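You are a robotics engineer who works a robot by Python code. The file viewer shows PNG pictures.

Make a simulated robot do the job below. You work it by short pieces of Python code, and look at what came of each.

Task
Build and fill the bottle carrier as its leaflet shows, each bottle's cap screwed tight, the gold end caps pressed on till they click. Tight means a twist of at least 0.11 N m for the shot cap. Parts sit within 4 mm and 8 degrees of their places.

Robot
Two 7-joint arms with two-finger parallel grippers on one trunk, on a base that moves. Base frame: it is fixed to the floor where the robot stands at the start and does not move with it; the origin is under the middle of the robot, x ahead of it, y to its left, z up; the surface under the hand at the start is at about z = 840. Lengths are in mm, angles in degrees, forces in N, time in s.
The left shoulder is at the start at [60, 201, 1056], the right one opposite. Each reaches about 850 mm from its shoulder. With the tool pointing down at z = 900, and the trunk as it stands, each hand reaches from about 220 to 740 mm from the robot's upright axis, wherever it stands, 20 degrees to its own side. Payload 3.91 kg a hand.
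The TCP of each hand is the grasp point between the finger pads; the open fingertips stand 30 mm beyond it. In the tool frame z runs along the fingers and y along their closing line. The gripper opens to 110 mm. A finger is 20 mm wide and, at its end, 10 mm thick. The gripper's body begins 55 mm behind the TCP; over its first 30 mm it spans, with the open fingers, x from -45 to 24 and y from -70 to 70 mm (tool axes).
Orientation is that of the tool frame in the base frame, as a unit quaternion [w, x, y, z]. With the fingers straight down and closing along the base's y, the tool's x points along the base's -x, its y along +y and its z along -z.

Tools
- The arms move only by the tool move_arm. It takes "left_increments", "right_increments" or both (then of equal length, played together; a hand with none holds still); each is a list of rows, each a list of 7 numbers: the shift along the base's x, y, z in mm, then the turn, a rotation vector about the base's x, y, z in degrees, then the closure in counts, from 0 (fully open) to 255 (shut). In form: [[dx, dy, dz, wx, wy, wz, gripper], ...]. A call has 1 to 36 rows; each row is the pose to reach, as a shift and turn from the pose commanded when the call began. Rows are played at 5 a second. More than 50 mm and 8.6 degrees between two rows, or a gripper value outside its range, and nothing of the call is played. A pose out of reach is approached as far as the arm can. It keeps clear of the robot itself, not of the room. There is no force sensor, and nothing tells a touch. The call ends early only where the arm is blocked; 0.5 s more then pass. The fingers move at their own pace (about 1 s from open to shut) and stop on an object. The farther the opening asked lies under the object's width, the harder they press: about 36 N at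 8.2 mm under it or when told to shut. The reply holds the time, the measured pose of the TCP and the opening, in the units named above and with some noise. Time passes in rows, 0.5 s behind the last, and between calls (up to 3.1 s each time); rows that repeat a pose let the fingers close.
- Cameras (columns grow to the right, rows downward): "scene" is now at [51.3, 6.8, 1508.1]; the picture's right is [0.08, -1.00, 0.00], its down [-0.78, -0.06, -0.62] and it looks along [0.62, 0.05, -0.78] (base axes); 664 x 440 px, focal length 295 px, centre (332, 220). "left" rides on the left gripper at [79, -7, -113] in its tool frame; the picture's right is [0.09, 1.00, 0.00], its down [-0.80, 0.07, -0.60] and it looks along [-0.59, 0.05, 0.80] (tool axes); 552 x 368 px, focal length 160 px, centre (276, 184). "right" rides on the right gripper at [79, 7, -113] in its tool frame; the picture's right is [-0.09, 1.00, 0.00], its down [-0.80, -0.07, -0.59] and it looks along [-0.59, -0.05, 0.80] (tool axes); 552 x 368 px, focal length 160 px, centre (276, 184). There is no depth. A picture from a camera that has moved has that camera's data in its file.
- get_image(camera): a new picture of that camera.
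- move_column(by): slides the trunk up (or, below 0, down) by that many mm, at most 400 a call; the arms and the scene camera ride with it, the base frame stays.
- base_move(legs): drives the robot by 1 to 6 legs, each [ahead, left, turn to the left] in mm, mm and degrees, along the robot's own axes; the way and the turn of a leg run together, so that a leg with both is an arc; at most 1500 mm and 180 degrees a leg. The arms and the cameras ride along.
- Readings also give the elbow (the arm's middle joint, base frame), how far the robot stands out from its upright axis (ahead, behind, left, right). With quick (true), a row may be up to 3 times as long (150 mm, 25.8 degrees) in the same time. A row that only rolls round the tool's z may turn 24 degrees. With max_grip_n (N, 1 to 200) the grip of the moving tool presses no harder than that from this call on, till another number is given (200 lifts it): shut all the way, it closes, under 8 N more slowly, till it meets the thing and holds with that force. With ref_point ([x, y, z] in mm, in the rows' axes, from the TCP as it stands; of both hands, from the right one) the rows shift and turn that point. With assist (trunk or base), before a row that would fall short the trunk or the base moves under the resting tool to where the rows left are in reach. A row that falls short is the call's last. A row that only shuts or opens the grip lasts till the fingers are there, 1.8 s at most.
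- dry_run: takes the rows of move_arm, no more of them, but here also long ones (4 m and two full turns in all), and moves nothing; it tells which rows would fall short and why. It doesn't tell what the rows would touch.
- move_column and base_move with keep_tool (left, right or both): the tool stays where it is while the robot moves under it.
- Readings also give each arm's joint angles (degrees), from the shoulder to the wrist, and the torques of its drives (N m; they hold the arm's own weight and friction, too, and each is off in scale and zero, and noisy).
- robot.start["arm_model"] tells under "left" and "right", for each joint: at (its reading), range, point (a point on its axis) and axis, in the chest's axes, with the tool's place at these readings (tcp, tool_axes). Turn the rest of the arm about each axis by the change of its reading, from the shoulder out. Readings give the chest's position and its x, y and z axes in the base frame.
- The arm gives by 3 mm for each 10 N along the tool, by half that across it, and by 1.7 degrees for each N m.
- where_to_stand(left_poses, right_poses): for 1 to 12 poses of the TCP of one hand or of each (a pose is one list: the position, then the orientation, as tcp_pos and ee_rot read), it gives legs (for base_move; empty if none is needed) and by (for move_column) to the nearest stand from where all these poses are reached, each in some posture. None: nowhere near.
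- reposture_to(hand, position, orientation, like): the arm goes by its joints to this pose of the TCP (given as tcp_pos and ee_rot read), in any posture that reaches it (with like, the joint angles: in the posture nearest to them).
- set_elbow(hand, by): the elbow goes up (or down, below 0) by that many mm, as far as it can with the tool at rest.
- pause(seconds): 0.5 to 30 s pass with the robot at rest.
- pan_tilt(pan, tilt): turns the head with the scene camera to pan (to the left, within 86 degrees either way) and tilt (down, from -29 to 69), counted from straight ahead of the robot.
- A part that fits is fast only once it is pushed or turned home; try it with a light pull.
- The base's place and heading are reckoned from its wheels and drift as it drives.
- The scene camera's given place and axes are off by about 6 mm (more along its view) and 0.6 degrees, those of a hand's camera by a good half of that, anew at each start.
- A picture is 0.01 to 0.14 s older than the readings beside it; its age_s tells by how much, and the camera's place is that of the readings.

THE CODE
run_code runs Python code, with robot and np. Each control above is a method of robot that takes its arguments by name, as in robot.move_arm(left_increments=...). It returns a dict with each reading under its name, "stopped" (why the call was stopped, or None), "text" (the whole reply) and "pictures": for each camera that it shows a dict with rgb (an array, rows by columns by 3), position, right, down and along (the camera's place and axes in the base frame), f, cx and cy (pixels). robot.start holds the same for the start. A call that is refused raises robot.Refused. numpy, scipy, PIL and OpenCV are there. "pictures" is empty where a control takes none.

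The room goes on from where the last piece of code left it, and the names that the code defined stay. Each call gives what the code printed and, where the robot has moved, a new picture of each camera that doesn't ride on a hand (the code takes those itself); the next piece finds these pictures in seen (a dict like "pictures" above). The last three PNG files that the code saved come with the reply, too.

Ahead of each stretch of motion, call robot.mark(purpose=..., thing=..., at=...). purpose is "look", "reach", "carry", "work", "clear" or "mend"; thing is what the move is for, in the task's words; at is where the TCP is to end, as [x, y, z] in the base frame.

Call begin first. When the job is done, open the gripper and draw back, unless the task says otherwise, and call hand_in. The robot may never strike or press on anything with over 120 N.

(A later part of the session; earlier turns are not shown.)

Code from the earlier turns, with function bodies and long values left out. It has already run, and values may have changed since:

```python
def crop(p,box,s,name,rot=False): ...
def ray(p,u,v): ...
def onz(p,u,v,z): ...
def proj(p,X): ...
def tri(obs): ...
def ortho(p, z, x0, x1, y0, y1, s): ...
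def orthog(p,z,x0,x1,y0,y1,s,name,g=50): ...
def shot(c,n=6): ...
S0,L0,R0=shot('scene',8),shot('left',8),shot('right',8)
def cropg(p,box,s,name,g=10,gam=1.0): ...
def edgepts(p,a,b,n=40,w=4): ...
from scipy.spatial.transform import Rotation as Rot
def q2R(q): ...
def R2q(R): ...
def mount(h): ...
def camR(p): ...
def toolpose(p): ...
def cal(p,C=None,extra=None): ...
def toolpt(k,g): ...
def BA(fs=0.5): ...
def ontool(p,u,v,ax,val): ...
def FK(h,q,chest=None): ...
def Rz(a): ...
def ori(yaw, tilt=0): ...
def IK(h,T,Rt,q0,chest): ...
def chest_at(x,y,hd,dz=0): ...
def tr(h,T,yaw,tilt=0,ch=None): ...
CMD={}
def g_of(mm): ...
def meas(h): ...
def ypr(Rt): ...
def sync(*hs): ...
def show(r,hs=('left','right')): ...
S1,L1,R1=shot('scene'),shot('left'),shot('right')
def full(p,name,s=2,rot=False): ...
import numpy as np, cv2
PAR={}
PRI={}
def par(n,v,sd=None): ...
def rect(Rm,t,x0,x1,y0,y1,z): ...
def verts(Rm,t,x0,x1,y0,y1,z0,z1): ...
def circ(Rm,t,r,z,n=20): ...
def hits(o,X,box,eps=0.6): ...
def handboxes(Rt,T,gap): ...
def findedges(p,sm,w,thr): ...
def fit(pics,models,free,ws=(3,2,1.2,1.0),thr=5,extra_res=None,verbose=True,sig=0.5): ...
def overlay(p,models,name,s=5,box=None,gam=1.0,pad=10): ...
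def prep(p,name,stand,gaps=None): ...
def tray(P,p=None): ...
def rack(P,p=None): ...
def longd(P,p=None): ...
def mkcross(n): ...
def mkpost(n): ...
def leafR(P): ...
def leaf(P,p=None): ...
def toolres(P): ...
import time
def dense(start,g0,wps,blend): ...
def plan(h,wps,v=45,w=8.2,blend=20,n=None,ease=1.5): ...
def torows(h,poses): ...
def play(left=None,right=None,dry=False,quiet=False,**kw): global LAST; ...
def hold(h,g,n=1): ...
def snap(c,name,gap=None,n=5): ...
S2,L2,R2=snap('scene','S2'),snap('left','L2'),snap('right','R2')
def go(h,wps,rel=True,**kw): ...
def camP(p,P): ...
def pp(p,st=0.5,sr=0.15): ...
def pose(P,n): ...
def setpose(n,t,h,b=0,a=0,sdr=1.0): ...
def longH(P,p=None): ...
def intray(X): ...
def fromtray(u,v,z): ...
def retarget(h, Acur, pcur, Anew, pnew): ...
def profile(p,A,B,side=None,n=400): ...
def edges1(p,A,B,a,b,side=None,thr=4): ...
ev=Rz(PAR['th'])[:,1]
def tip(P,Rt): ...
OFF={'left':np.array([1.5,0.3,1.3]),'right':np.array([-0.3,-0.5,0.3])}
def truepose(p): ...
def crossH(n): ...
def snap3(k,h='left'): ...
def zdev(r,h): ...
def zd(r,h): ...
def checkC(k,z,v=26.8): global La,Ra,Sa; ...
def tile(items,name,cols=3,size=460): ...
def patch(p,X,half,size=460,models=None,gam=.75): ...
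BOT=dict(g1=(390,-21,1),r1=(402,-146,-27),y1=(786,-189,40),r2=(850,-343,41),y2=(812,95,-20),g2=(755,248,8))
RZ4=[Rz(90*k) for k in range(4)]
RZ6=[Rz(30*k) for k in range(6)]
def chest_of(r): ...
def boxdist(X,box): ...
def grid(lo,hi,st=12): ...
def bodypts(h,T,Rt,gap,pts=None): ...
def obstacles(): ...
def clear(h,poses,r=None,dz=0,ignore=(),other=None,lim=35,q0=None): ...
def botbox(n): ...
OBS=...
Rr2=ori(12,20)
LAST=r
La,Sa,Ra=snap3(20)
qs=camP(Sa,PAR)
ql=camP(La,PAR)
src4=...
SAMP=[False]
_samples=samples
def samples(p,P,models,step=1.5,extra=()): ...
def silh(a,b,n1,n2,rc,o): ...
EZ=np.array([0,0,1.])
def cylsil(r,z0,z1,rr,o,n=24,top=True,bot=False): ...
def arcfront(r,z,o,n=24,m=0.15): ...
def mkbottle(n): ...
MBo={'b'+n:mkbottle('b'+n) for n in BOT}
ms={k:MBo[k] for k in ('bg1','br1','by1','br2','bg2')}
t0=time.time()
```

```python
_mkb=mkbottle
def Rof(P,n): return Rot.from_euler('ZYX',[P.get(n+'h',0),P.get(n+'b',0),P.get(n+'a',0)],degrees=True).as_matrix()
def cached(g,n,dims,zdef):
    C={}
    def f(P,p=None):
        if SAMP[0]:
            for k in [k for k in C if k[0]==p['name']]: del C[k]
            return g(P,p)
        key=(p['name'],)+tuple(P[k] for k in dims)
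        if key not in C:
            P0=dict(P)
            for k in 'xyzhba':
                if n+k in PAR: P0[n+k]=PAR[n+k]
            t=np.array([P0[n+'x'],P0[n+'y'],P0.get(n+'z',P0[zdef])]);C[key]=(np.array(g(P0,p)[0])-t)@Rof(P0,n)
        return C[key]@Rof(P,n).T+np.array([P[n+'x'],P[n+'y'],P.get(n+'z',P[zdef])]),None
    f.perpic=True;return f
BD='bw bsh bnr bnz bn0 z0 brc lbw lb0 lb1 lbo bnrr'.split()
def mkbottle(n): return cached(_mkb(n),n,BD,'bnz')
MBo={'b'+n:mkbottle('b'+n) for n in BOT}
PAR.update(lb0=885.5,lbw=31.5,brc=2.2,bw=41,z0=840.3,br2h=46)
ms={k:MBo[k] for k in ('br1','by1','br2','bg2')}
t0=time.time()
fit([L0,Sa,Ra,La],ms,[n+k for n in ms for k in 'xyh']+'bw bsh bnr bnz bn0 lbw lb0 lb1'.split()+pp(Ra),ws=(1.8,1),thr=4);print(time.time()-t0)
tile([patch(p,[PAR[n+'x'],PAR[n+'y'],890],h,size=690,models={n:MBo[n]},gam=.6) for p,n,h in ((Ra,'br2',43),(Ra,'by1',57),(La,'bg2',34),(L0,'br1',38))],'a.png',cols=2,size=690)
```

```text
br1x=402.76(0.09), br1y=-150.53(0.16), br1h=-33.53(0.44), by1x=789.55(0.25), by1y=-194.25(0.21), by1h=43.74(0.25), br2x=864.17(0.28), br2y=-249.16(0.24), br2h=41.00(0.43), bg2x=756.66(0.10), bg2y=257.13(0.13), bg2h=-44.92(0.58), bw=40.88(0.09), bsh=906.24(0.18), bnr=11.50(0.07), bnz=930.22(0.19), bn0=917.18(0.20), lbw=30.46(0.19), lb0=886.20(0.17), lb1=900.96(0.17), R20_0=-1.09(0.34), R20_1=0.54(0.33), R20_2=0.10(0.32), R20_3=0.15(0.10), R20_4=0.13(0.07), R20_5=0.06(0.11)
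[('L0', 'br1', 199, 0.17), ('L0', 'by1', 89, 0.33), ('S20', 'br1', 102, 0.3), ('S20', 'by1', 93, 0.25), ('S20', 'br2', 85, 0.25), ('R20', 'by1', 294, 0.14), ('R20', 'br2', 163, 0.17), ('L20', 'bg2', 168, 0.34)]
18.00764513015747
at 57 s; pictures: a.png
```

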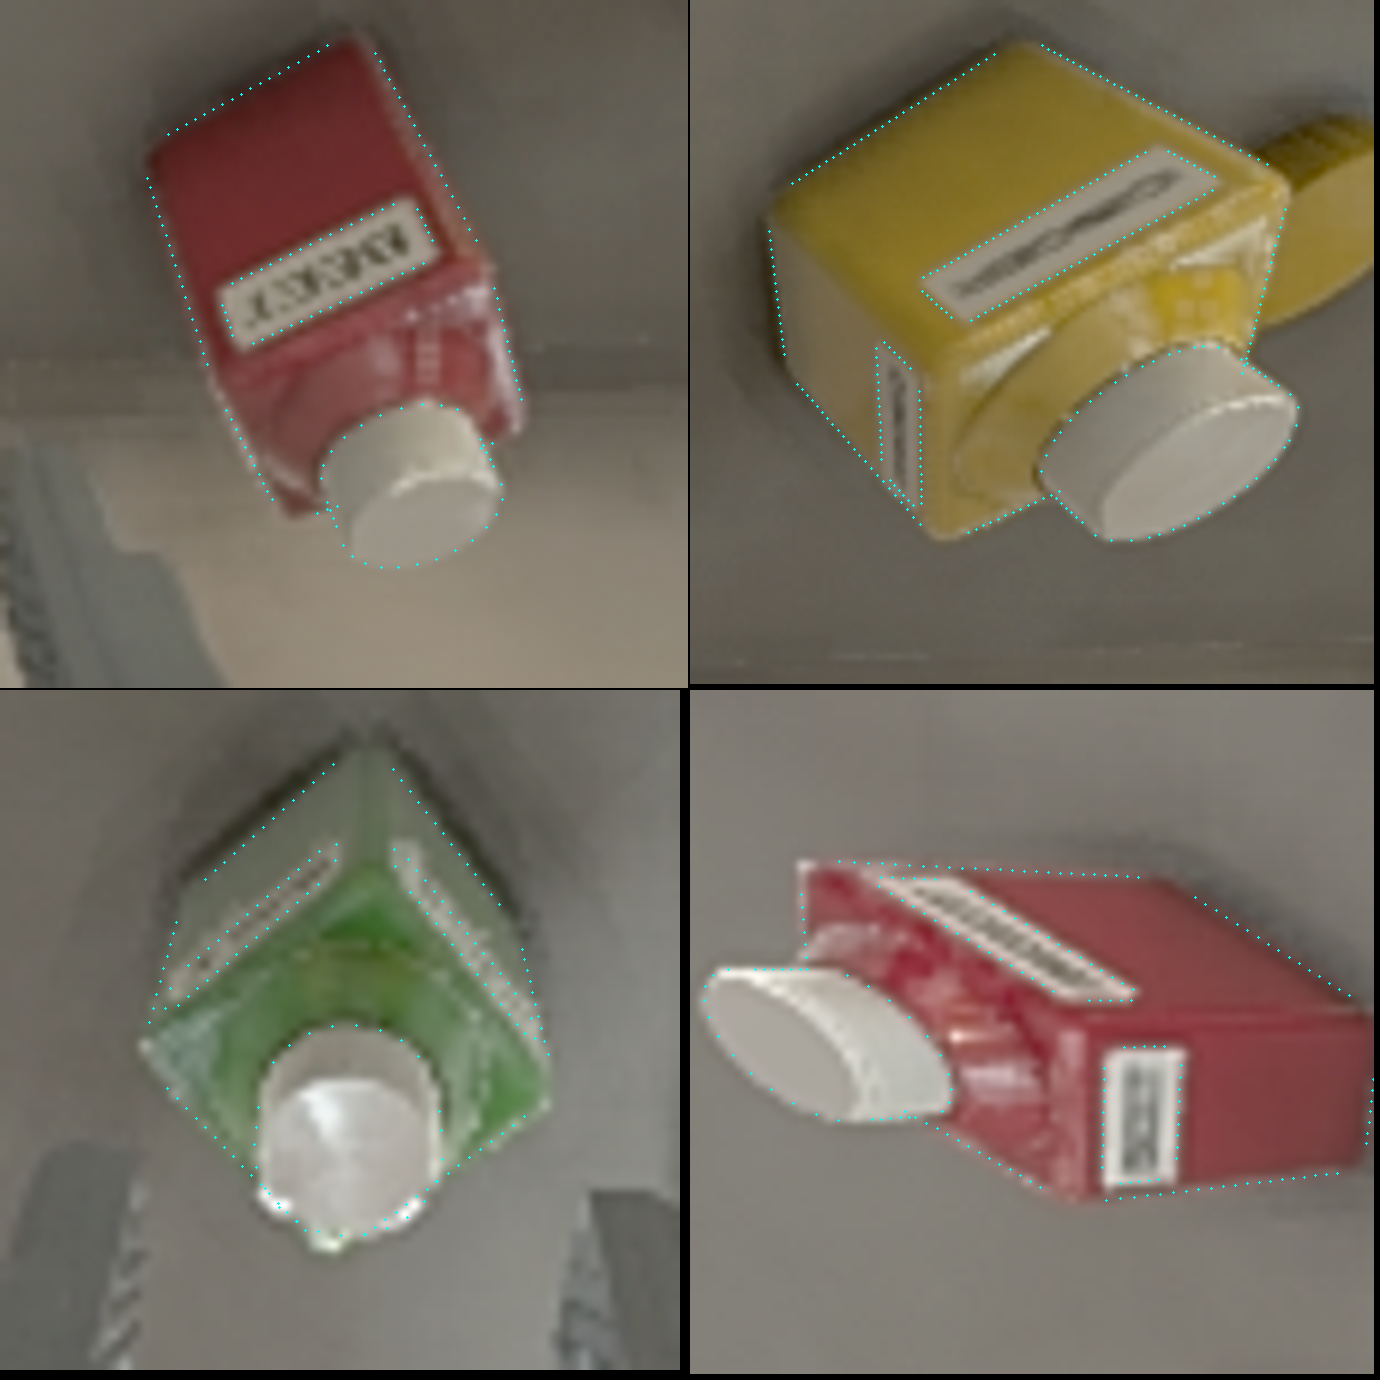

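```python
OBS['br2']=botbox('br2');OBS['bg2']=botbox('bg2')
def to(h,p,Tn,Rn):
    A,t=truepose(p);return retarget(h,A,t,Rn,np.array(Tn,float))
Tl,Rl=to('left',La,tip([PAR['bg2x'],PAR['bg2y'],918.3],ori(90)),ori(90))
Tr,Rr=to('right',Ra,tip([PAR['br2x'],PAR['br2y'],919.3],Rr2),Rr2)
g40=g_of(40)
pr=plan('right',[(Tr+[0,0,32],Rr,g40),(Tr,Rr,g40)],v=30,blend=14)
pl=plan('left',[(Tl+[0,0,25],Rl,g40),(Tl,Rl,g40)],n=len(pr),blend=8)
clear('right',pr);clear('left',pl)
robot.mark(purpose='reach',thing='red bottle',at=list(Tr))
r=play(pl,pr)
La,Sa,Ra=snap3(21)
def fitbot(n,pics,keys='xyh',ws=(3,1.8,1),pics_free=(),verbose=True,extra={}):
    fit(pics,dict({n:MBo[n]},**extra),[n+k for k in keys]+[a for p in pics_free for a in pp(p)],ws=ws,thr=4,verbose=verbose)
def intool(p,X): A,t=truepose(p);return A.T@(np.array(X)-t)
fitbot('bg2',[La]);fitbot('br2',[Ra])
print(intool(La,[PAR['bg2x'],PAR['bg2y'],918.3]),intool(Ra,[PAR['br2x'],PAR['br2y'],919.3]))
tile([patch(p,[PAR[n+'x'],PAR[n+'y'],900],h,size=690,models={n:MBo[n]},gam=.6) for p,n,h in ((Ra,'br2',57),(La,'bg2',49))],'a.png',cols=2,size=690)
```

```text
right 6 rows; ik err 0.0 min elbow 45.0 J7 -24.0 -15.0 end [ 11.  63.  -7.  48. -10.  45. -15.] {'fing-br2': (0, 5)}
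left 6 rows; ik err 0.0 min elbow 35.0 J7 85.0 86.0 end [ -8.  74. -18.  35.  -2.  72.  85.] {'body-prop2': (21, 0), 'fing-bg2': (0, 5), 'wrist-prop2': (34, 3), 'fore-leaf': (32, 5), 'fore-prop2': (31, 5)}
t 58.9 stopped None
left read [758.2 257.6 948.4] cam [756.07 256.54 947.13] ypr [90.14  0.12 -0.03] gap 39.7 q [ -8.  74. -18.  34.  -2.  73.  85.] elbow [ 456.  232. 1246.]
   dev [ 0.19  1.25 -0.2 ] read-dev [2.32 2.31 1.08] rot [ 0.08  0.01 -0.21] tq [ -5.43 -14.61   0.06  -8.54   0.07  -0.12   0.03]
right read [ 855.  -252.5  946.5] cam [ 855.44 -252.65  946.9 ] ypr [ 11.95 -20.16  -0.46] gap 41.0 q [ 11.  62.  -7.  49. -10.  45. -14.] elbow [ 501. -270. 1275.]
   dev [ 0.2   0.59 -0.44] read-dev [-0.24  0.74 -0.84] rot [-0.04  0.   -0.03] tq [ -6.5  -28.59   0.65  -8.18   0.02  -0.04   0.  ]
base [108.9, -14.7, 8.1] chest [109.8, -12.0, 1145.2]
bg2x=755.21(0.07), bg2y=255.98(0.09), bg2h=-47.29(0.39)
[('L21', 'bg2', 176, 0.21)]
br2x=866.18(0.09), br2y=-249.12(0.07), br2h=41.57(0.32)
[('R21', 'br2', 216, 0.24)]
[ 0.49  0.87 28.83] [-1.04  1.47 29.78]
at 59 s; pictures: scene, a.png
```

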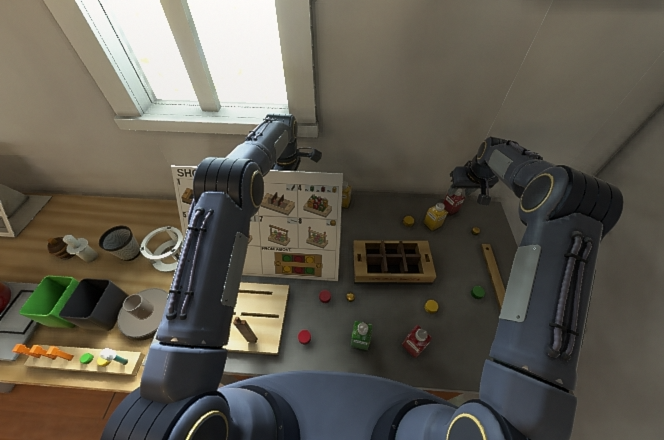

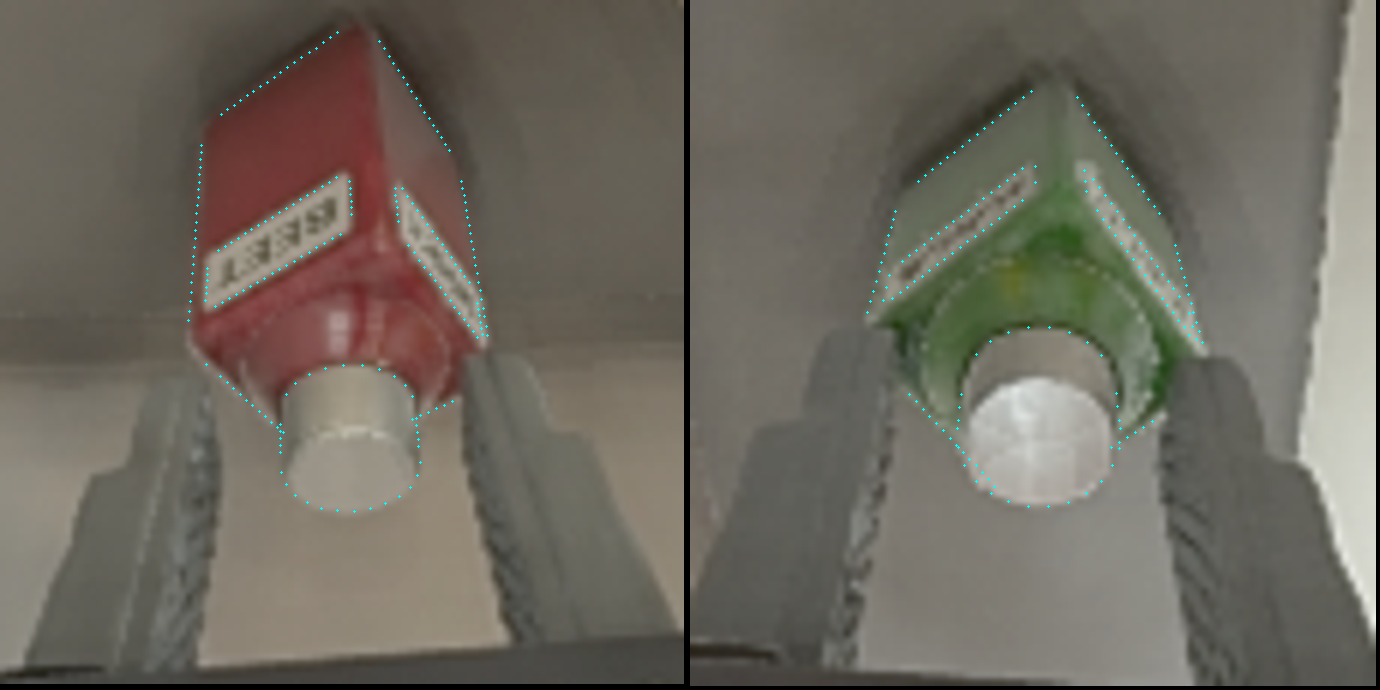

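```python
r=play(left=hold('left',255),right=hold('right',255))
La,Sa,Ra=snap3(22)
INH={}
def grab(n,p,h):
    par(n+'z',PAR.get(n+'z',PAR['bnz']),0.6);par(n+'b',0,0.6);par(n+'a',0,0.6)
    fitbot(n,[p],'xyzhba',ws=(2.5,1.5,1))
    A,t=truepose(p);B,c=pose(PAR,n);INH[h]=(n,A.T@B,A.T@(c-t));print('in hand',INH[h][2])
grab('br2',Ra,'right');grab('bg2',La,'left')
BH=PAR['bnz']-PAR['z0'];CELL={'FL':(26.3,52.3),'FM':(26.3,0.1),'FR':(26.3,-52.2),'NL':(-26.1,52.3),'NM':(-26.1,0.1),'NR':(-26.1,-52.2)}
def handfor(h,B,c):
    n,Ri,ti=INH[h];Rn=B@Ri.T;return c-Rn@ti,Rn
def nearyaw(cur,base): return base+90*round((cur-base)/90)
def overcell(h,cell,zb,yaw): return handfor(h,Rz(yaw),fromtray(*CELL[cell],zb+BH))
Tn,Rn=overcell('right','FM',905,PAR['th']);print(Tn,ypr(Rn))
T,Rt=CMD['right']
if 18<r['right_finger_gap']<25:
    robot.mark(purpose='carry',thing='red bottle',at=list(Tn-[0,0,53]))
    pr=plan('right',[(T+[0,0,108],Rt,255),(Tn+[40,-30,45],Rn,255),(Tn-OFF['right'],Rn,255)],v=38,ease=2.5,blend=22)
    clear('right',pr,ignore=('br2',));r=play(right=pr)
```

```text
t 59.7 stopped None
left read [758.  257.6 948.6] cam [755.81 256.61 947.39] ypr [90.14  0.09  0.05] gap 21.7 q [ -8.  74. -18.  34.  -2.  73.  85.] elbow [ 456.  232. 1246.]
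   dev [-0.07  1.32  0.06] read-dev [2.12 2.31 1.28] rot [ 0.11  0.09 -0.21] tq [ -5.91 -15.38   0.17  -8.4    0.08  -0.12   0.04]
right read [ 855.3 -252.9  946.4] cam [ 856.07 -253.21  947.09] ypr [ 11.82 -20.06  -0.24] gap 21.9 q [ 11.  62.  -7.  48. -10.  45. -15.] elbow [ 498. -268. 1272.]
   dev [ 0.84  0.03 -0.25] read-dev [ 0.06  0.34 -0.94] rot [ 0.14  0.14 -0.09] tq [ -7.24 -28.85   0.58  -8.99   0.04  -0.14   0.09]
base [108.9, -14.7, 8.1] chest [109.9, -12.0, 1145.2]
br2x=866.94(0.39), br2y=-250.76(0.17), br2z=930.64(0.41), br2h=41.85(0.39), br2b=0.24(0.24), br2a=-0.30(0.19)
[('R22', 'br2', 187, 0.21)]
in hand [-4.82  0.25 19.27]
bg2x=756.28(0.18), bg2y=256.81(0.27), bg2z=929.82(0.50), bg2h=-46.81(0.39), bg2b=-0.24(0.18), bg2a=-0.38(0.19)
[('L22', 'bg2', 152, 0.22)]
in hand [-0.23 -0.5  17.56]
[ 625.38  -69.16 1011.35] [-18.44 -20.12   0.17]
right 14 rows; ik err 0.0 min elbow 46.0 J7 -15.0 58.0 end [-43.  43. -35. 104. -20.  29.  58.] {}
t 63.5 stopped None
right read [ 625.7  -67.9 1012.5] cam [ 626.72  -68.35 1012.36] ypr [-18.24 -20.32   0.03] gap 21.8 q [-42.  43. -34. 104. -21.  30.  59.] elbow [ 351. -117. 1431.]
   dev [1.04 0.31 1.31] read-dev [0.02 0.76 1.45] rot [-0.19 -0.15  0.16] tq [ -3.87 -17.4   -0.78  -6.34  -0.18  -0.09  -0.03]
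base [108.9, -14.7, 8.1] chest [108.4, -11.6, 1145.4]
at 64 s; pictures: scene
```

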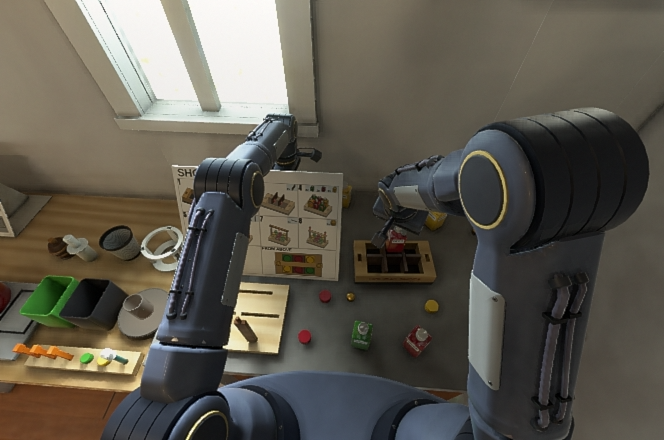

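```python
MG=dict(tray=tray,long=longH,c=crossH('C'),d=crossH('D'))
PLACED={}
def held(h,p):
    n,Ri,ti=INH[h];A,t=truepose(p);B=A@Ri;c=t+A@ti
    e=Rot.from_matrix(B).as_euler('ZYX',degrees=True)
    for k,v in zip('xyzhba',[*c,*e]): par(n+k,v)
    PRI[n+'z']=(c[2],0.5);PRI[n+'b']=(e[1],.4);PRI[n+'a']=(e[2],.4);return n
def occl(ms,p):
    SAMP[0]=True
    try: return [b for m in ms.values() for b in m(PAR,p)[1]]
    finally: SAMP[0]=False
def checkbot(h,k,cell,show_=True):
    global La,Sa,Ra
    La,Sa,Ra=snap3(k);p=La if h=='left' else Ra;n=held(h,p)
    ms=dict(MG,**PLACED);ms[n]=MBo[n]
    for q in (p,Sa): q['skip']=(n,)+tuple(PLACED)
    fit([p,Sa],ms,pp(p,1,.2)+pp(Sa,.5,.15),ws=(3,1.5,1),thr=5,verbose=False)
    print('pic shift',[round(PAR[x],2) for x in pp(p,1,.2)+pp(Sa,.5,.15)])
    held(h,p);B0,c0=pose(PAR,n)
    for q in (p,Sa): q['skip']=tuple(MG)+tuple(PLACED)
    fit([p,Sa],ms,[n+k for k in 'xyzhba'],ws=(2.5,1.5,1),thr=4)
    for q in (p,Sa): q['skip']=()
    B,c=pose(PAR,n);b=c-B[:,2]*BH;o=np.array([*CELL[cell],0])
    print('bottom off',intray(b)-o,'top off',intray(c)-o,'yaw off',PAR[n+'h']-nearyaw(PAR[n+'h'],PAR['th']),' by grip: bottom',intray(c0-B0[:,2]*BH)-o)
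    if show_: tile([patch(p,b+[0,0,30],69,size=690,models=ms,gam=.6),patch(Sa,b+[0,0,20],43,size=690,models=ms,gam=.6)],'a.png',cols=2,size=690)
    return B,b
B,b=checkbot('right',23,'FM')
```

```text
pic shift [-1.94, -0.69, -1.25, 0.14, -0.2, -0.13, -0.06, -0.01, 0.05, 0.0, -0.02, 0.04]
br2x=635.47(0.31), br2y=-72.66(0.15), br2z=994.93(0.33), br2h=12.39(0.30), br2b=-0.12(0.17), br2a=0.12(0.15)
[('R23', 'br2', 194, 0.12), ('S23', 'br2', 17, 0.29)]
bottom off [ -0.44   0.06 905.02] top off [ -0.63  -0.14 994.93] yaw off 0.6681087784178974  by grip: bottom [  0.07   0.04 904.83]
at 64 s; pictures: a.png
```

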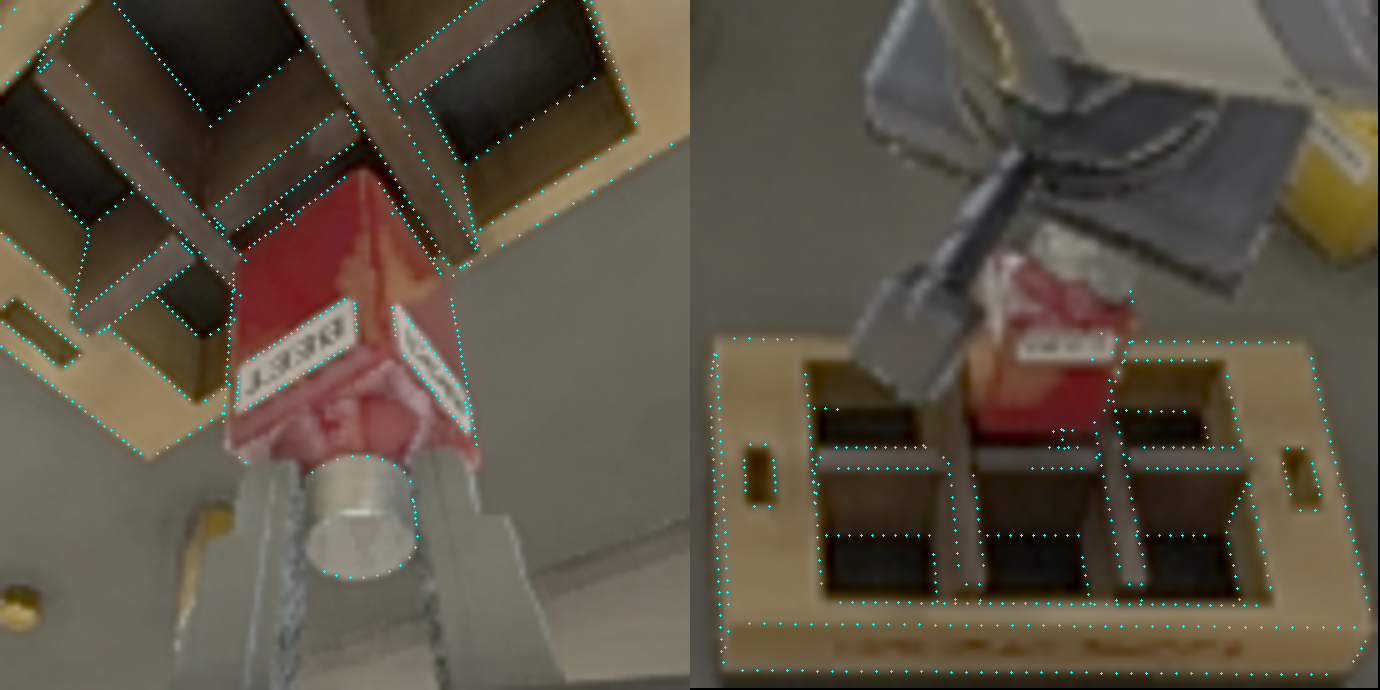

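```python
def truez(h,k,ms=None):
    # true height of the hand from its camera's view of the tray
    p=snap(h,f'{h[0].upper()}z{k}',n=3);ms=ms or dict(MG,**PLACED)
    if h in INH: n=held(h,p);ms=dict(ms);ms[n]=MBo[n];p['skip']=(n,)+tuple(PLACED)
    fit([p],ms,pp(p,1,.2),ws=(3,1.5,1),thr=5,verbose=False);return p
def insertbot(h,B,b,cell,k):
    n=INH[h][0];yaw=nearyaw(PAR[n+'h'],PAR['th']);z0=zd(LAST,h)
    T,Rt=retarget(h,B,b,Rz(yaw),fromtray(*CELL[cell],b[2]))
    r=go(h,[(T+[0,0,-min(4,b[2]-899.5)],Rt,255),(T+[0,0,882-b[2]],Rt,255)],rel=False,v=10,blend=1,quiet=True)
    c=zd(r,h)-z0;print('contact at rim',c)
    if c>2.5: show(r,(h,));return False
    r=go(h,[(T+[0,0,851.0-b[2]],Rt,255)],rel=False,v=10);print('contact at floor',zd(r,h)-z0)
    B,b=checkbot(h,k,cell);return abs(b[2]-851.8)<1.5
ok=insertbot('right',B,b,'FM',24);print(ok)
```

```text
contact at rim 0.32087497820600674
t 66.1 stopped None
right read [625.4 -67.  961.5] cam [625.93 -68.17 959.73] ypr [-18.99 -20.13  -0.26] gap 21.8 q [-40.  50. -34. 105. -20.  22.  61.] elbow [ 379.  -92. 1404.]
   dev [-0.42  0.07  2.68] read-dev [-0.95  1.24  4.46] rot [-0.23  0.02 -0.02] tq [ -3.31 -13.6   -0.65  -4.56   0.08  -0.37   0.13]
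base [108.9, -14.7, 8.1] chest [108.2, -10.6, 1145.5]
contact at floor 2.1935498817556436
pic shift [-0.38, 0.2, 0.26, 0.2, -0.22, -0.0, -0.01, -0.03, -0.09, 0.02, -0.02, 0.0]
br2x=635.92(0.32), br2y=-71.66(0.20), br2z=943.90(0.35), br2h=11.99(0.35), br2b=-0.08(0.32), br2a=0.05(0.31)
[('R24', 'br2', 122, 0.12), ('S24', 'br2', 5, 0.19)]
bottom off [  0.13   0.82 853.99] top off [  0.01   0.75 943.9 ] yaw off 0.26640570032158095  by grip: bottom [  0.45   0.65 853.66]
False
at 66 s; pictures: scene, a.png
```

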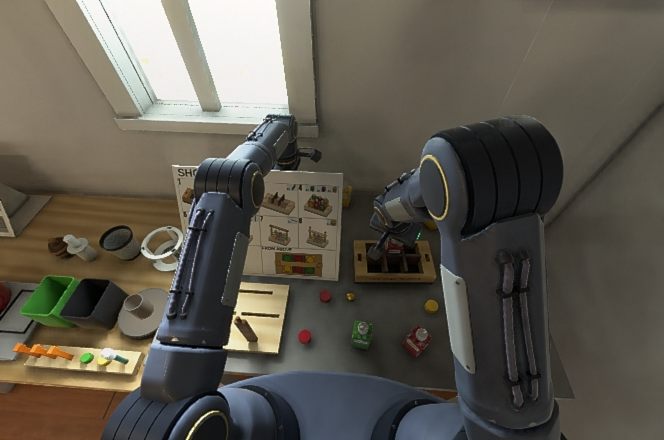

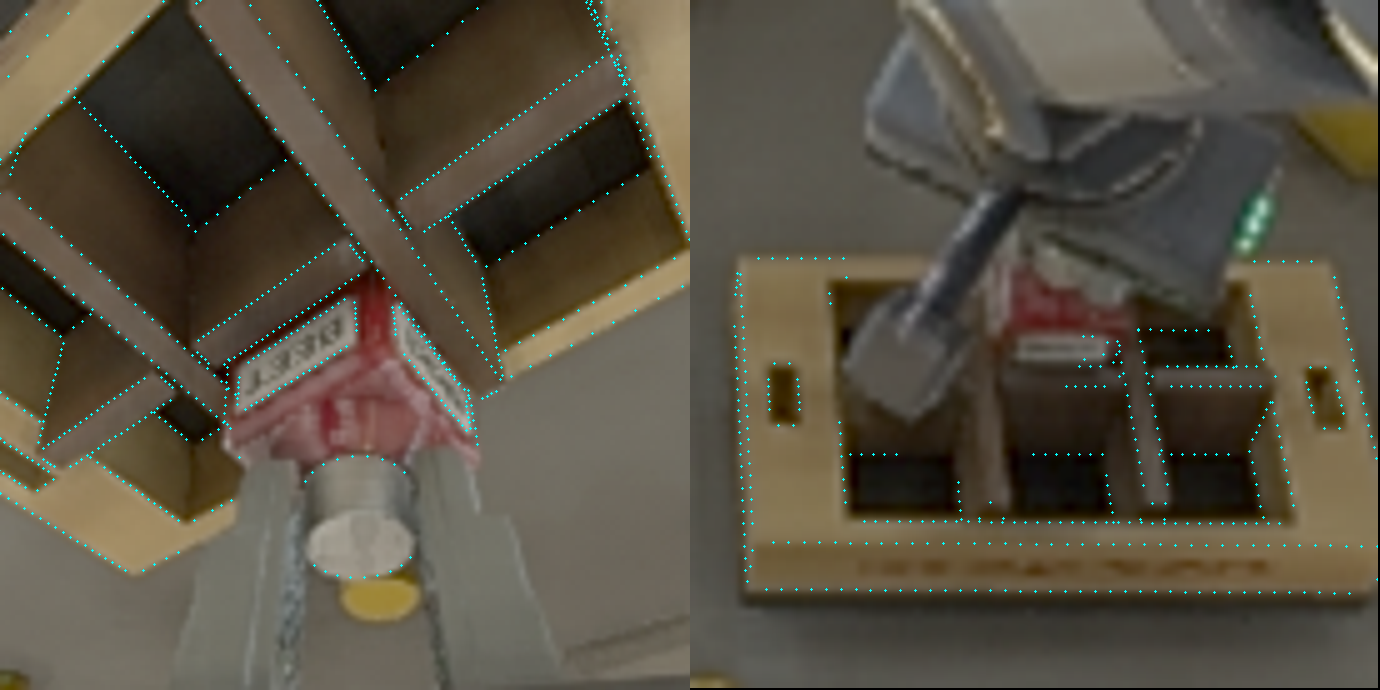

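```python
T,Rt=CMD['right'];robot.mark(purpose='clear',thing='red bottle',at=list(T+[0,0,45]))
r=play(right=hold('right',g40),quiet=True);PLACED['br2']=MBo['br2'];del INH['right'];OBS['br2']=botbox('br2')
Ry1=ori(20,10);Ty1=tip([PAR['by1x'],PAR['by1y'],918.8],Ry1)
OFF['right']=np.array([0.3,0.4,0.2]);OFF['left']=np.array([0.8,0.3,0.3])
pr=plan('right',[(T+[0,0,45],Rt,g40),(Ty1+[-25,18,55],Ry1,g40),(Ty1-OFF['right']+[0,0,28],Ry1,g40)],v=36,ease=2)
Tn,Rn=overcell('left','FL',905,PAR['th']-90);print(Tn,ypr(Rn))
T,Rt=CMD['left']
pl=plan('left',[(T+[0,0,100],Rt,255),([756,200,1062],Rt,255),([750,62,1066],ori(78),255),([712,-12,1066],ori(66),255),(Tn+[0,0,48],Rn,255),(Tn-OFF['left'],Rn,255)],v=36,ease=2.5,blend=20)
clear('left',pl,ignore=('bg2',));clear('right',pr)
def armgap(pl,pr):
    N=max(len(pl),len(pr));ql,qr=np.array(LAST['left_joint angles']),np.array(LAST['right_joint angles']);ch=chest_of(LAST);best=(1e9,)
    for i in range(N):
        a,b=pl[min(i,len(pl)-1)],pr[min(i,len(pr)-1)]
        ql=IK('left',np.array(a[0]),a[1],ql,ch)[0];qr=IK('right',np.array(b[0]),b[1],qr,ch)[0]
        A=bodypts('left',np.array(a[0]),a[1],40,FK('left',ql,ch)[2]);B=bodypts('right',np.array(b[0]),b[1],40,FK('right',qr,ch)[2])
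        for n,(X,r1) in A.items():
            for m,(Y,r2) in B.items():
                d=np.linalg.norm(X[:,None]-Y[None],axis=2).min()-r1-r2
                if d<best[0]: best=(round(d),i,n,m)
    print('arm gap',best);return best[0]
gp=armgap(pl,pr);d=play(pl,pr,dry=True)
if gp>25 and 'every row is in reach' in d['text']:
    robot.mark(purpose='carry',thing='green bottle',at=list(Tn-[0,0,53]))
    r=play(pl,pr)
```

```text
[ 624.84  -21.3  1012.48] [58.68 -0.35 -0.06]
left 17 rows; ik err 0.0 min elbow 23.0 J7 85.0 91.0 end [-40.  61. -14.  69.  -6.  62.  86.] {'body-leaf': (21, 10), 'body-prop2': (22, 3), 'wrist-prop2': (34, 0)}
right 10 rows; ik err 0.0 min elbow 62.0 J7 -12.0 61.0 end [  4.  54.  -5.  62. -15.  52. -12.] {'fing-by1': (28, 9), 'fing-br2': (1, 0)}
arm gap (53, 11, 'cam', 'fore')
17 rows every row is in reach
t 71.4 stopped None
left read [ 625.9  -20.5 1013.2] cam [ 625.56  -20.18 1012.7 ] ypr [58.72 -0.51 -0.15] gap 21.7 q [-41.  61. -14.  69.  -6.  62.  86.] elbow [ 376.  104. 1364.]
   dev [1.52 1.43 0.52] read-dev [1.86 1.1  1.02] rot [ 0.1  -0.16  0.04] tq [ -4.28 -12.65   0.39  -8.32   0.06  -0.17   0.04]
right read [ 783.1 -198.7  974.8] cam [ 783.74 -196.73  975.84] ypr [ 19.9  -10.1    0.13] gap 39.9 q [  5.  54.  -4.  63. -17.  52. -12.] elbow [ 475. -255. 1325.]
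   dev [-0.61 -0.3  -0.3 ] read-dev [-1.26 -2.26 -1.34] rot [ 0.15 -0.05 -0.08] tq [ -6.16 -25.31   0.81  -7.19   0.02   0.     0.07]
base [108.9, -14.7, 8.1] chest [107.9, -13.0, 1145.9]
at 71 s; pictures: scene
```

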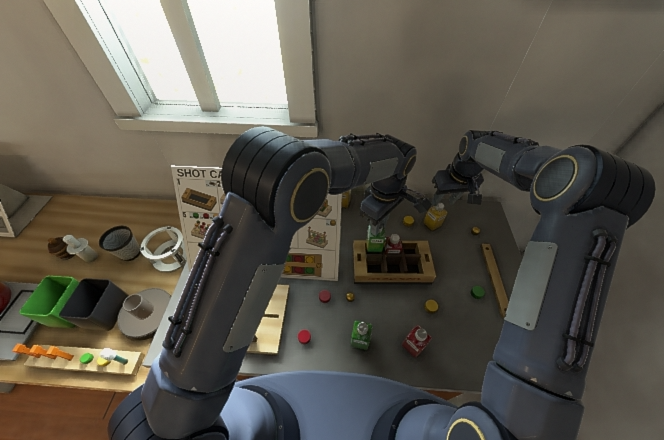

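```python
B,b=checkbot('left',25,'FL')
for k in 'zba': PRI.pop('br2'+k,None)
PRI['br2b']=(0,.3);PRI['br2a']=(0,.3)
for q in (La,Sa): q['skip']=tuple(MG)+('bg2',)
fit([La,Sa],dict(MG,br2=MBo['br2'],bg2=MBo['bg2']),['br2'+k for k in 'xyzh'],ws=(3,1.5,1),thr=4);print(intray(pose(PAR,'br2')[1]))
for q in (La,Sa): q['skip']=()
fitbot('by1',[Ra])
tile([patch(Ra,[PAR['by1x'],PAR['by1y'],900],57,size=690,models={'by1':MBo['by1']},gam=.6),patch(La,pose(PAR,'br2')[1],57,size=690,models=dict(MG,br2=MBo['br2'],bg2=MBo['bg2']),gam=.6)],'b.png',cols=2,size=690)
```

```text
pic shift [-0.78, -2.19, 0.08, -0.06, -0.09, 0.05, -0.08, 0.0, -0.04, 0.0, -0.02, 0.03]
bg2x=625.36(0.18), bg2y=-21.92(0.20), bg2z=994.49(0.35), bg2h=-79.03(0.37), bg2b=0.04(0.20), bg2a=0.15(0.17)
[('L25', 'bg2', 156, 0.27), ('S25', 'bg2', 63, 0.25)]
bottom off [  0.01  -0.54 904.58] top off [ -0.22  -0.61 994.49] yaw off -0.7533258571916548  by grip: bottom [  0.21  -1.05 905.31]
br2x=636.66(0.18), br2y=-71.88(0.10), br2z=942.87(0.53), br2h=11.35(0.50)
[('L25', 'br2', 122, 0.34), ('S25', 'br2', 73, 0.17)]
[ 26.99   0.49 942.87]
by1x=790.44(0.10), by1y=-192.67(0.08), by1h=44.05(0.38)
[('R25', 'by1', 184, 0.21)]
at 71 s; pictures: a.png, b.png
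```

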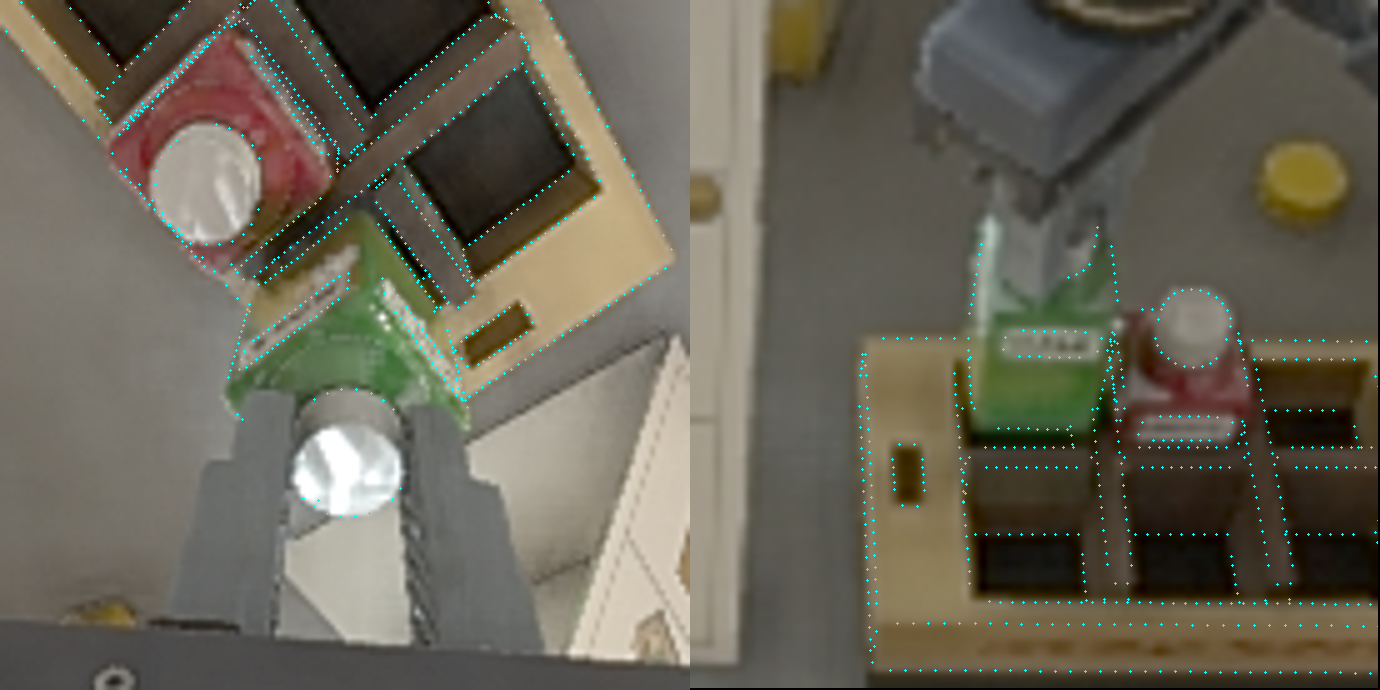

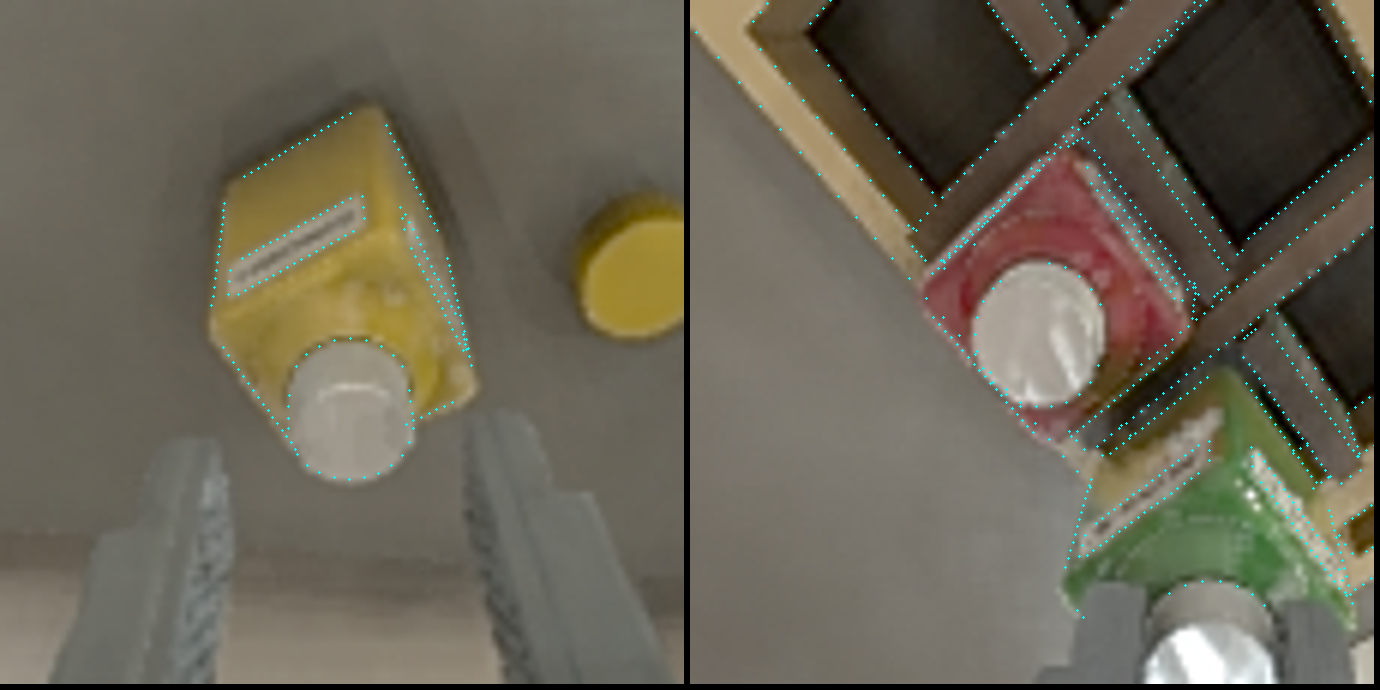

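```python
def oth(h): return 'right' if h=='left' else 'left'
def insertbot(h,B,b,cell,k,other=None):
    n=INH[h][0];yaw=nearyaw(PAR[n+'h'],PAR['th']);z0=zd(LAST,h)
    T,Rt=retarget(h,B,b,Rz(yaw),fromtray(*CELL[cell],b[2]))
    p=plan(h,[(T+[0,0,-min(4,b[2]-899.5)],Rt,255),(T+[0,0,882-b[2]],Rt,255)],v=10,blend=1)
    r=play(**{h:p,oth(h):other},quiet=True)
    c=zd(r,h)-z0;print('contact at rim',c)
    if c>2.8: show(r,(h,));return False
    r=go(h,[(T+[0,0,851.8-b[2]],Rt,255)],rel=False,v=10);print('contact at floor',zd(r,h)-z0)
    B,b=checkbot(h,k,cell);return abs(b[2]-852.8)<1.8
Tr,Rr=to('right',Ra,tip([PAR['by1x'],PAR['by1y'],918.8],Ry1),Ry1)
pr=plan('right',[(Tr,Rr,g40)],v=12)
b2=b+0.25*(-ev)
ok=insertbot('left',B,b2,'FL',26,other=pr);print(ok)
fitbot('by1',[Ra]);print(intool(Ra,[PAR['by1x'],PAR['by1y'],918.8]))
```

```text
contact at rim -0.07415260162838422
t 73.9 stopped None
left read [625.6 -20.  962.8] cam [624.85 -20.43 962.41] ypr [59.06 -0.38 -0.18] gap 21.7 q [-39.  66. -14.  70.  -5.  56.  86.] elbow [ 390.   97. 1344.]
   dev [0.73 0.29 3.  ] read-dev [1.48 0.72 3.4 ] rot [ 0.04 -0.26 -0.37] tq [ -3.5  -12.8    0.39  -6.59  -0.02  -0.45   0.04]
base [108.9, -14.7, 8.1] chest [107.7, -13.1, 1146.0]
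contact at floor 2.429017587161411
pic shift [0.26, -1.57, -0.97, 0.09, -0.06, 0.2, -0.05, -0.02, -0.13, -0.01, -0.01, 0.05]
bg2x=625.69(0.19), bg2y=-21.89(0.24), bg2z=943.44(0.37), bg2h=-78.90(0.47), bg2b=-0.32(0.31), bg2a=0.10(0.29)
[('L26', 'bg2', 117, 0.37), ('S26', 'bg2', 37, 0.21)]
bottom off [  0.27  -1.14 853.52] top off [  0.11  -0.64 943.44] yaw off -0.6255139496888376  by grip: bottom [  0.48  -0.68 853.96]
True
by1x=790.46(0.09), by1y=-192.45(0.07), by1h=44.17(0.33)
[('R26', 'by1', 193, 0.2)]
[-0.11 -0.61 31.72]
at 74 s; pictures: scene, a.png
```

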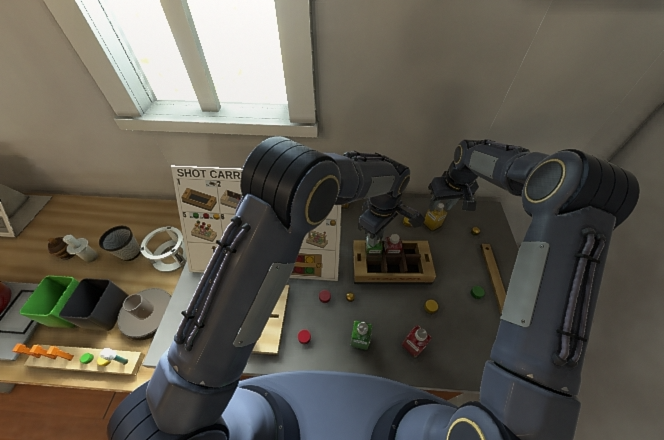

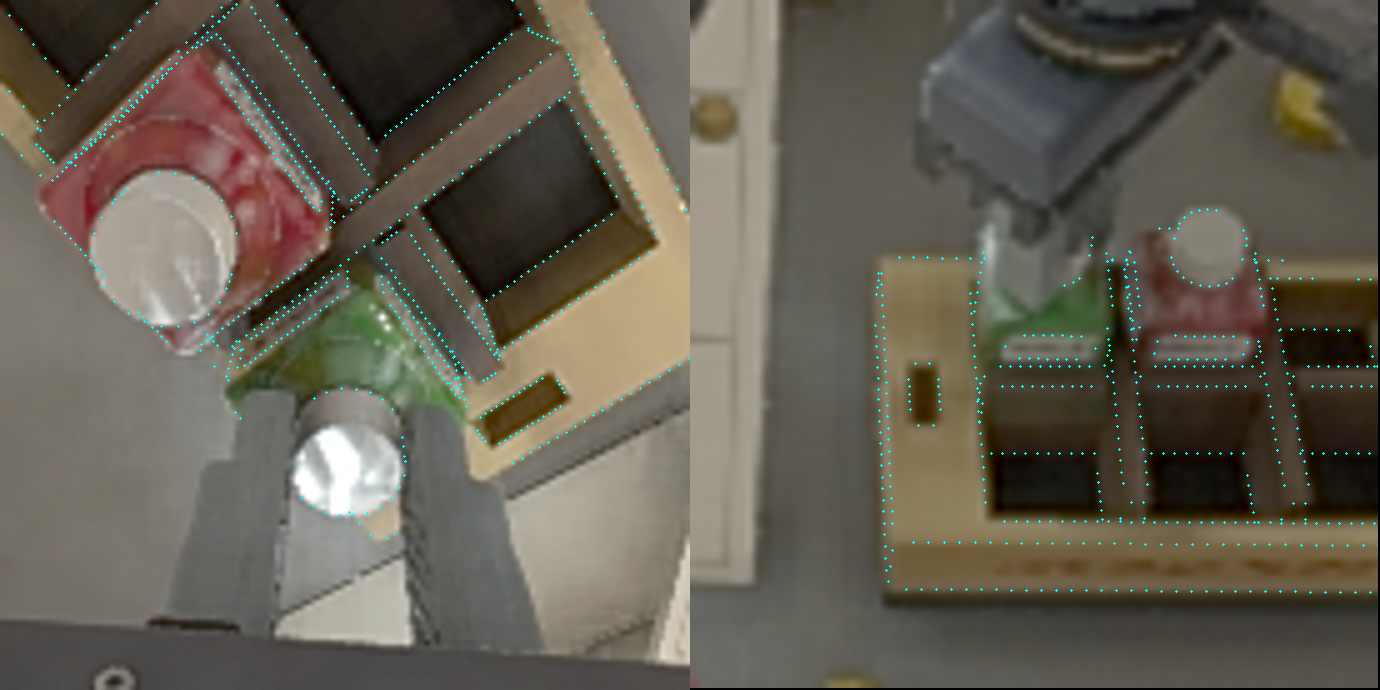

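```python
r=play(left=hold('left',g40),right=hold('right',255));PLACED['bg2']=MBo['bg2'];del INH['left'];OBS['bg2']=botbox('bg2')
Ra=snap('right','R27');grab('by1',Ra,'right')
Rg1=ori(-45,0);Tg1=tip([PAR['bg1x'],PAR['bg1y'],918.3],Rg1)
T,Rt=CMD['left']
pl=plan('left',[(T+[0,0,42],Rt,g40),([560,-25,1005],ori(35),g40),(Tg1+[12,0,52],Rg1,g40),(Tg1-OFF['left']+[0,0,28],Rg1,g40)],v=36,ease=2)
Tn,Rn=overcell('right','FR',905,PAR['th']);print(Tn,ypr(Rn));T,Rt=CMD['right']
pr=plan('right',[(T+[0,0,85],Rt,255),(Tn+[15,-8,25],Rn,255),(Tn-OFF['right'],Rn,255)],v=30,ease=2.5,blend=18,n=len(pl))
clear('left',pl);clear('right',pr,ignore=('by1',))
gp=armgap(pl,pr);d=play(pl,pr,dry=True)
if gp>25 and 'every row is in reach' in d['text'] and 18<r['right_finger_gap']<25:
    robot.mark(purpose='carry',thing='yellow bottle',at=list(Tn-[0,0,53]))
    r=play(pl,pr)
    B,b=checkbot('right',28,'FR')
    fitbot('bg1',[La])
    tile([patch(La,[PAR['bg1x'],PAR['bg1y'],900],57,size=690,models={'bg1':MBo['bg1']},gam=.6)],'b.png',cols=1,size=690)
```

```text
t 74.9 stopped None
left read [626.5 -20.8 960.6] cam [624.78 -20.68 960.42] ypr [59.18 -0.37  0.  ] gap 39.8 q [-39.  66. -14.  70.  -5.  56.  86.] elbow [ 393.   95. 1345.]
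   dev [0.66 0.04 1.01] read-dev [ 2.38 -0.08  1.2 ] rot [ 0.12 -0.1  -0.25] tq [ -4.2  -13.3    0.3   -6.78   0.09  -0.15   0.05]
right read [ 786.1 -194.   949.2] cam [ 784.85 -195.03  948.49] ypr [20.03 -9.98 -0.27] gap 21.9 q [  5.  57.  -4.  63. -17.  49. -11.] elbow [ 486. -252. 1312.]
   dev [-1.3  -0.88 -0.16] read-dev [-0.05  0.15  0.56] rot [-0.11 -0.13 -0.1 ] tq [ -6.38 -26.47   0.99  -7.33   0.     0.01   0.04]
base [108.9, -14.7, 8.1] chest [108.0, -13.1, 1145.9]
by1x=789.69(0.29), by1y=-193.64(0.17), by1z=930.53(0.41), by1h=43.98(0.32), by1b=0.22(0.17), by1a=0.04(0.17)
[('R27', 'by1', 166, 0.11)]
in hand [-1.83 -0.26 18.55]
[ 641.79 -122.21 1012.85] [-12.24 -10.2   -0.22]
left 16 rows; ik err 0.0 min elbow 70.0 J7 23.0 86.0 end [-42.  44.   9. 118. -32.  38.  24.] {'fing-bg1': (29, 15), 'fing-br2': (8, 0), 'fing-bg2': (7, 0)}
right 16 rows; ik err 0.0 min elbow 60.0 J7 -12.0 40.0 end [-21.  38. -19.  98. -20.  40.  40.] {}
arm gap (77, 12, 'wrist', 'cam')
16 rows every row is in reach
t 78.5 stopped None
left read [389.6 -21.5 978.5] cam [389.36 -23.42 978.12] ypr [-45.36  -0.03  -0.2 ] gap 39.8 q [-42.  44.   8. 118. -31.  38.  23.] elbow [ 314.  160. 1426.]
   dev [0.67 0.02 2.12] read-dev [0.91 1.94 2.5 ] rot [-0.16  0.12 -0.36] tq [-2.87 -8.11  1.29 -4.04  0.01 -0.13  0.07]
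right read [ 641.7 -122.9 1012.4] cam [ 642.8  -122.35 1012.18] ypr [-12.15 -10.15  -0.25] gap 21.9 q [-21.  38. -19.  98. -20.  40.  40.] elbow [ 384. -195. 1424.]
   dev [ 1.31  0.26 -0.47] read-dev [ 0.21 -0.29 -0.25] rot [-0.03  0.05  0.08] tq [ -4.84 -18.99   0.38  -6.58  -0.07   0.02  -0.02]
base [108.9, -14.7, 8.1] chest [107.4, -12.8, 1146.1]
pic shift [-1.86, -0.07, -0.76, 0.21, -0.08, -0.09, 0.01, 0.02, 0.01, 0.02, -0.03, 0.01]
by1x=645.73(0.26), by1y=-123.67(0.15), by1z=993.72(0.36), by1h=11.99(0.32), by1b=0.05(0.16), by1a=0.23(0.15)
[('R28', 'by1', 175, 0.11), ('S28', 'by1', 3, 0.01)]
bottom off [ -1.03   0.49 903.8 ] top off [ -0.95   0.13 993.72] yaw off 0.26594084902913195  by grip: bottom [ -0.75   0.29 903.57]
bg1x=389.18(0.11), bg1y=-24.19(0.09), bg1h=-1.29(0.48)
[('L28', 'bg1', 172, 0.3)]
at 79 s; pictures: scene, a.png, b.png
```

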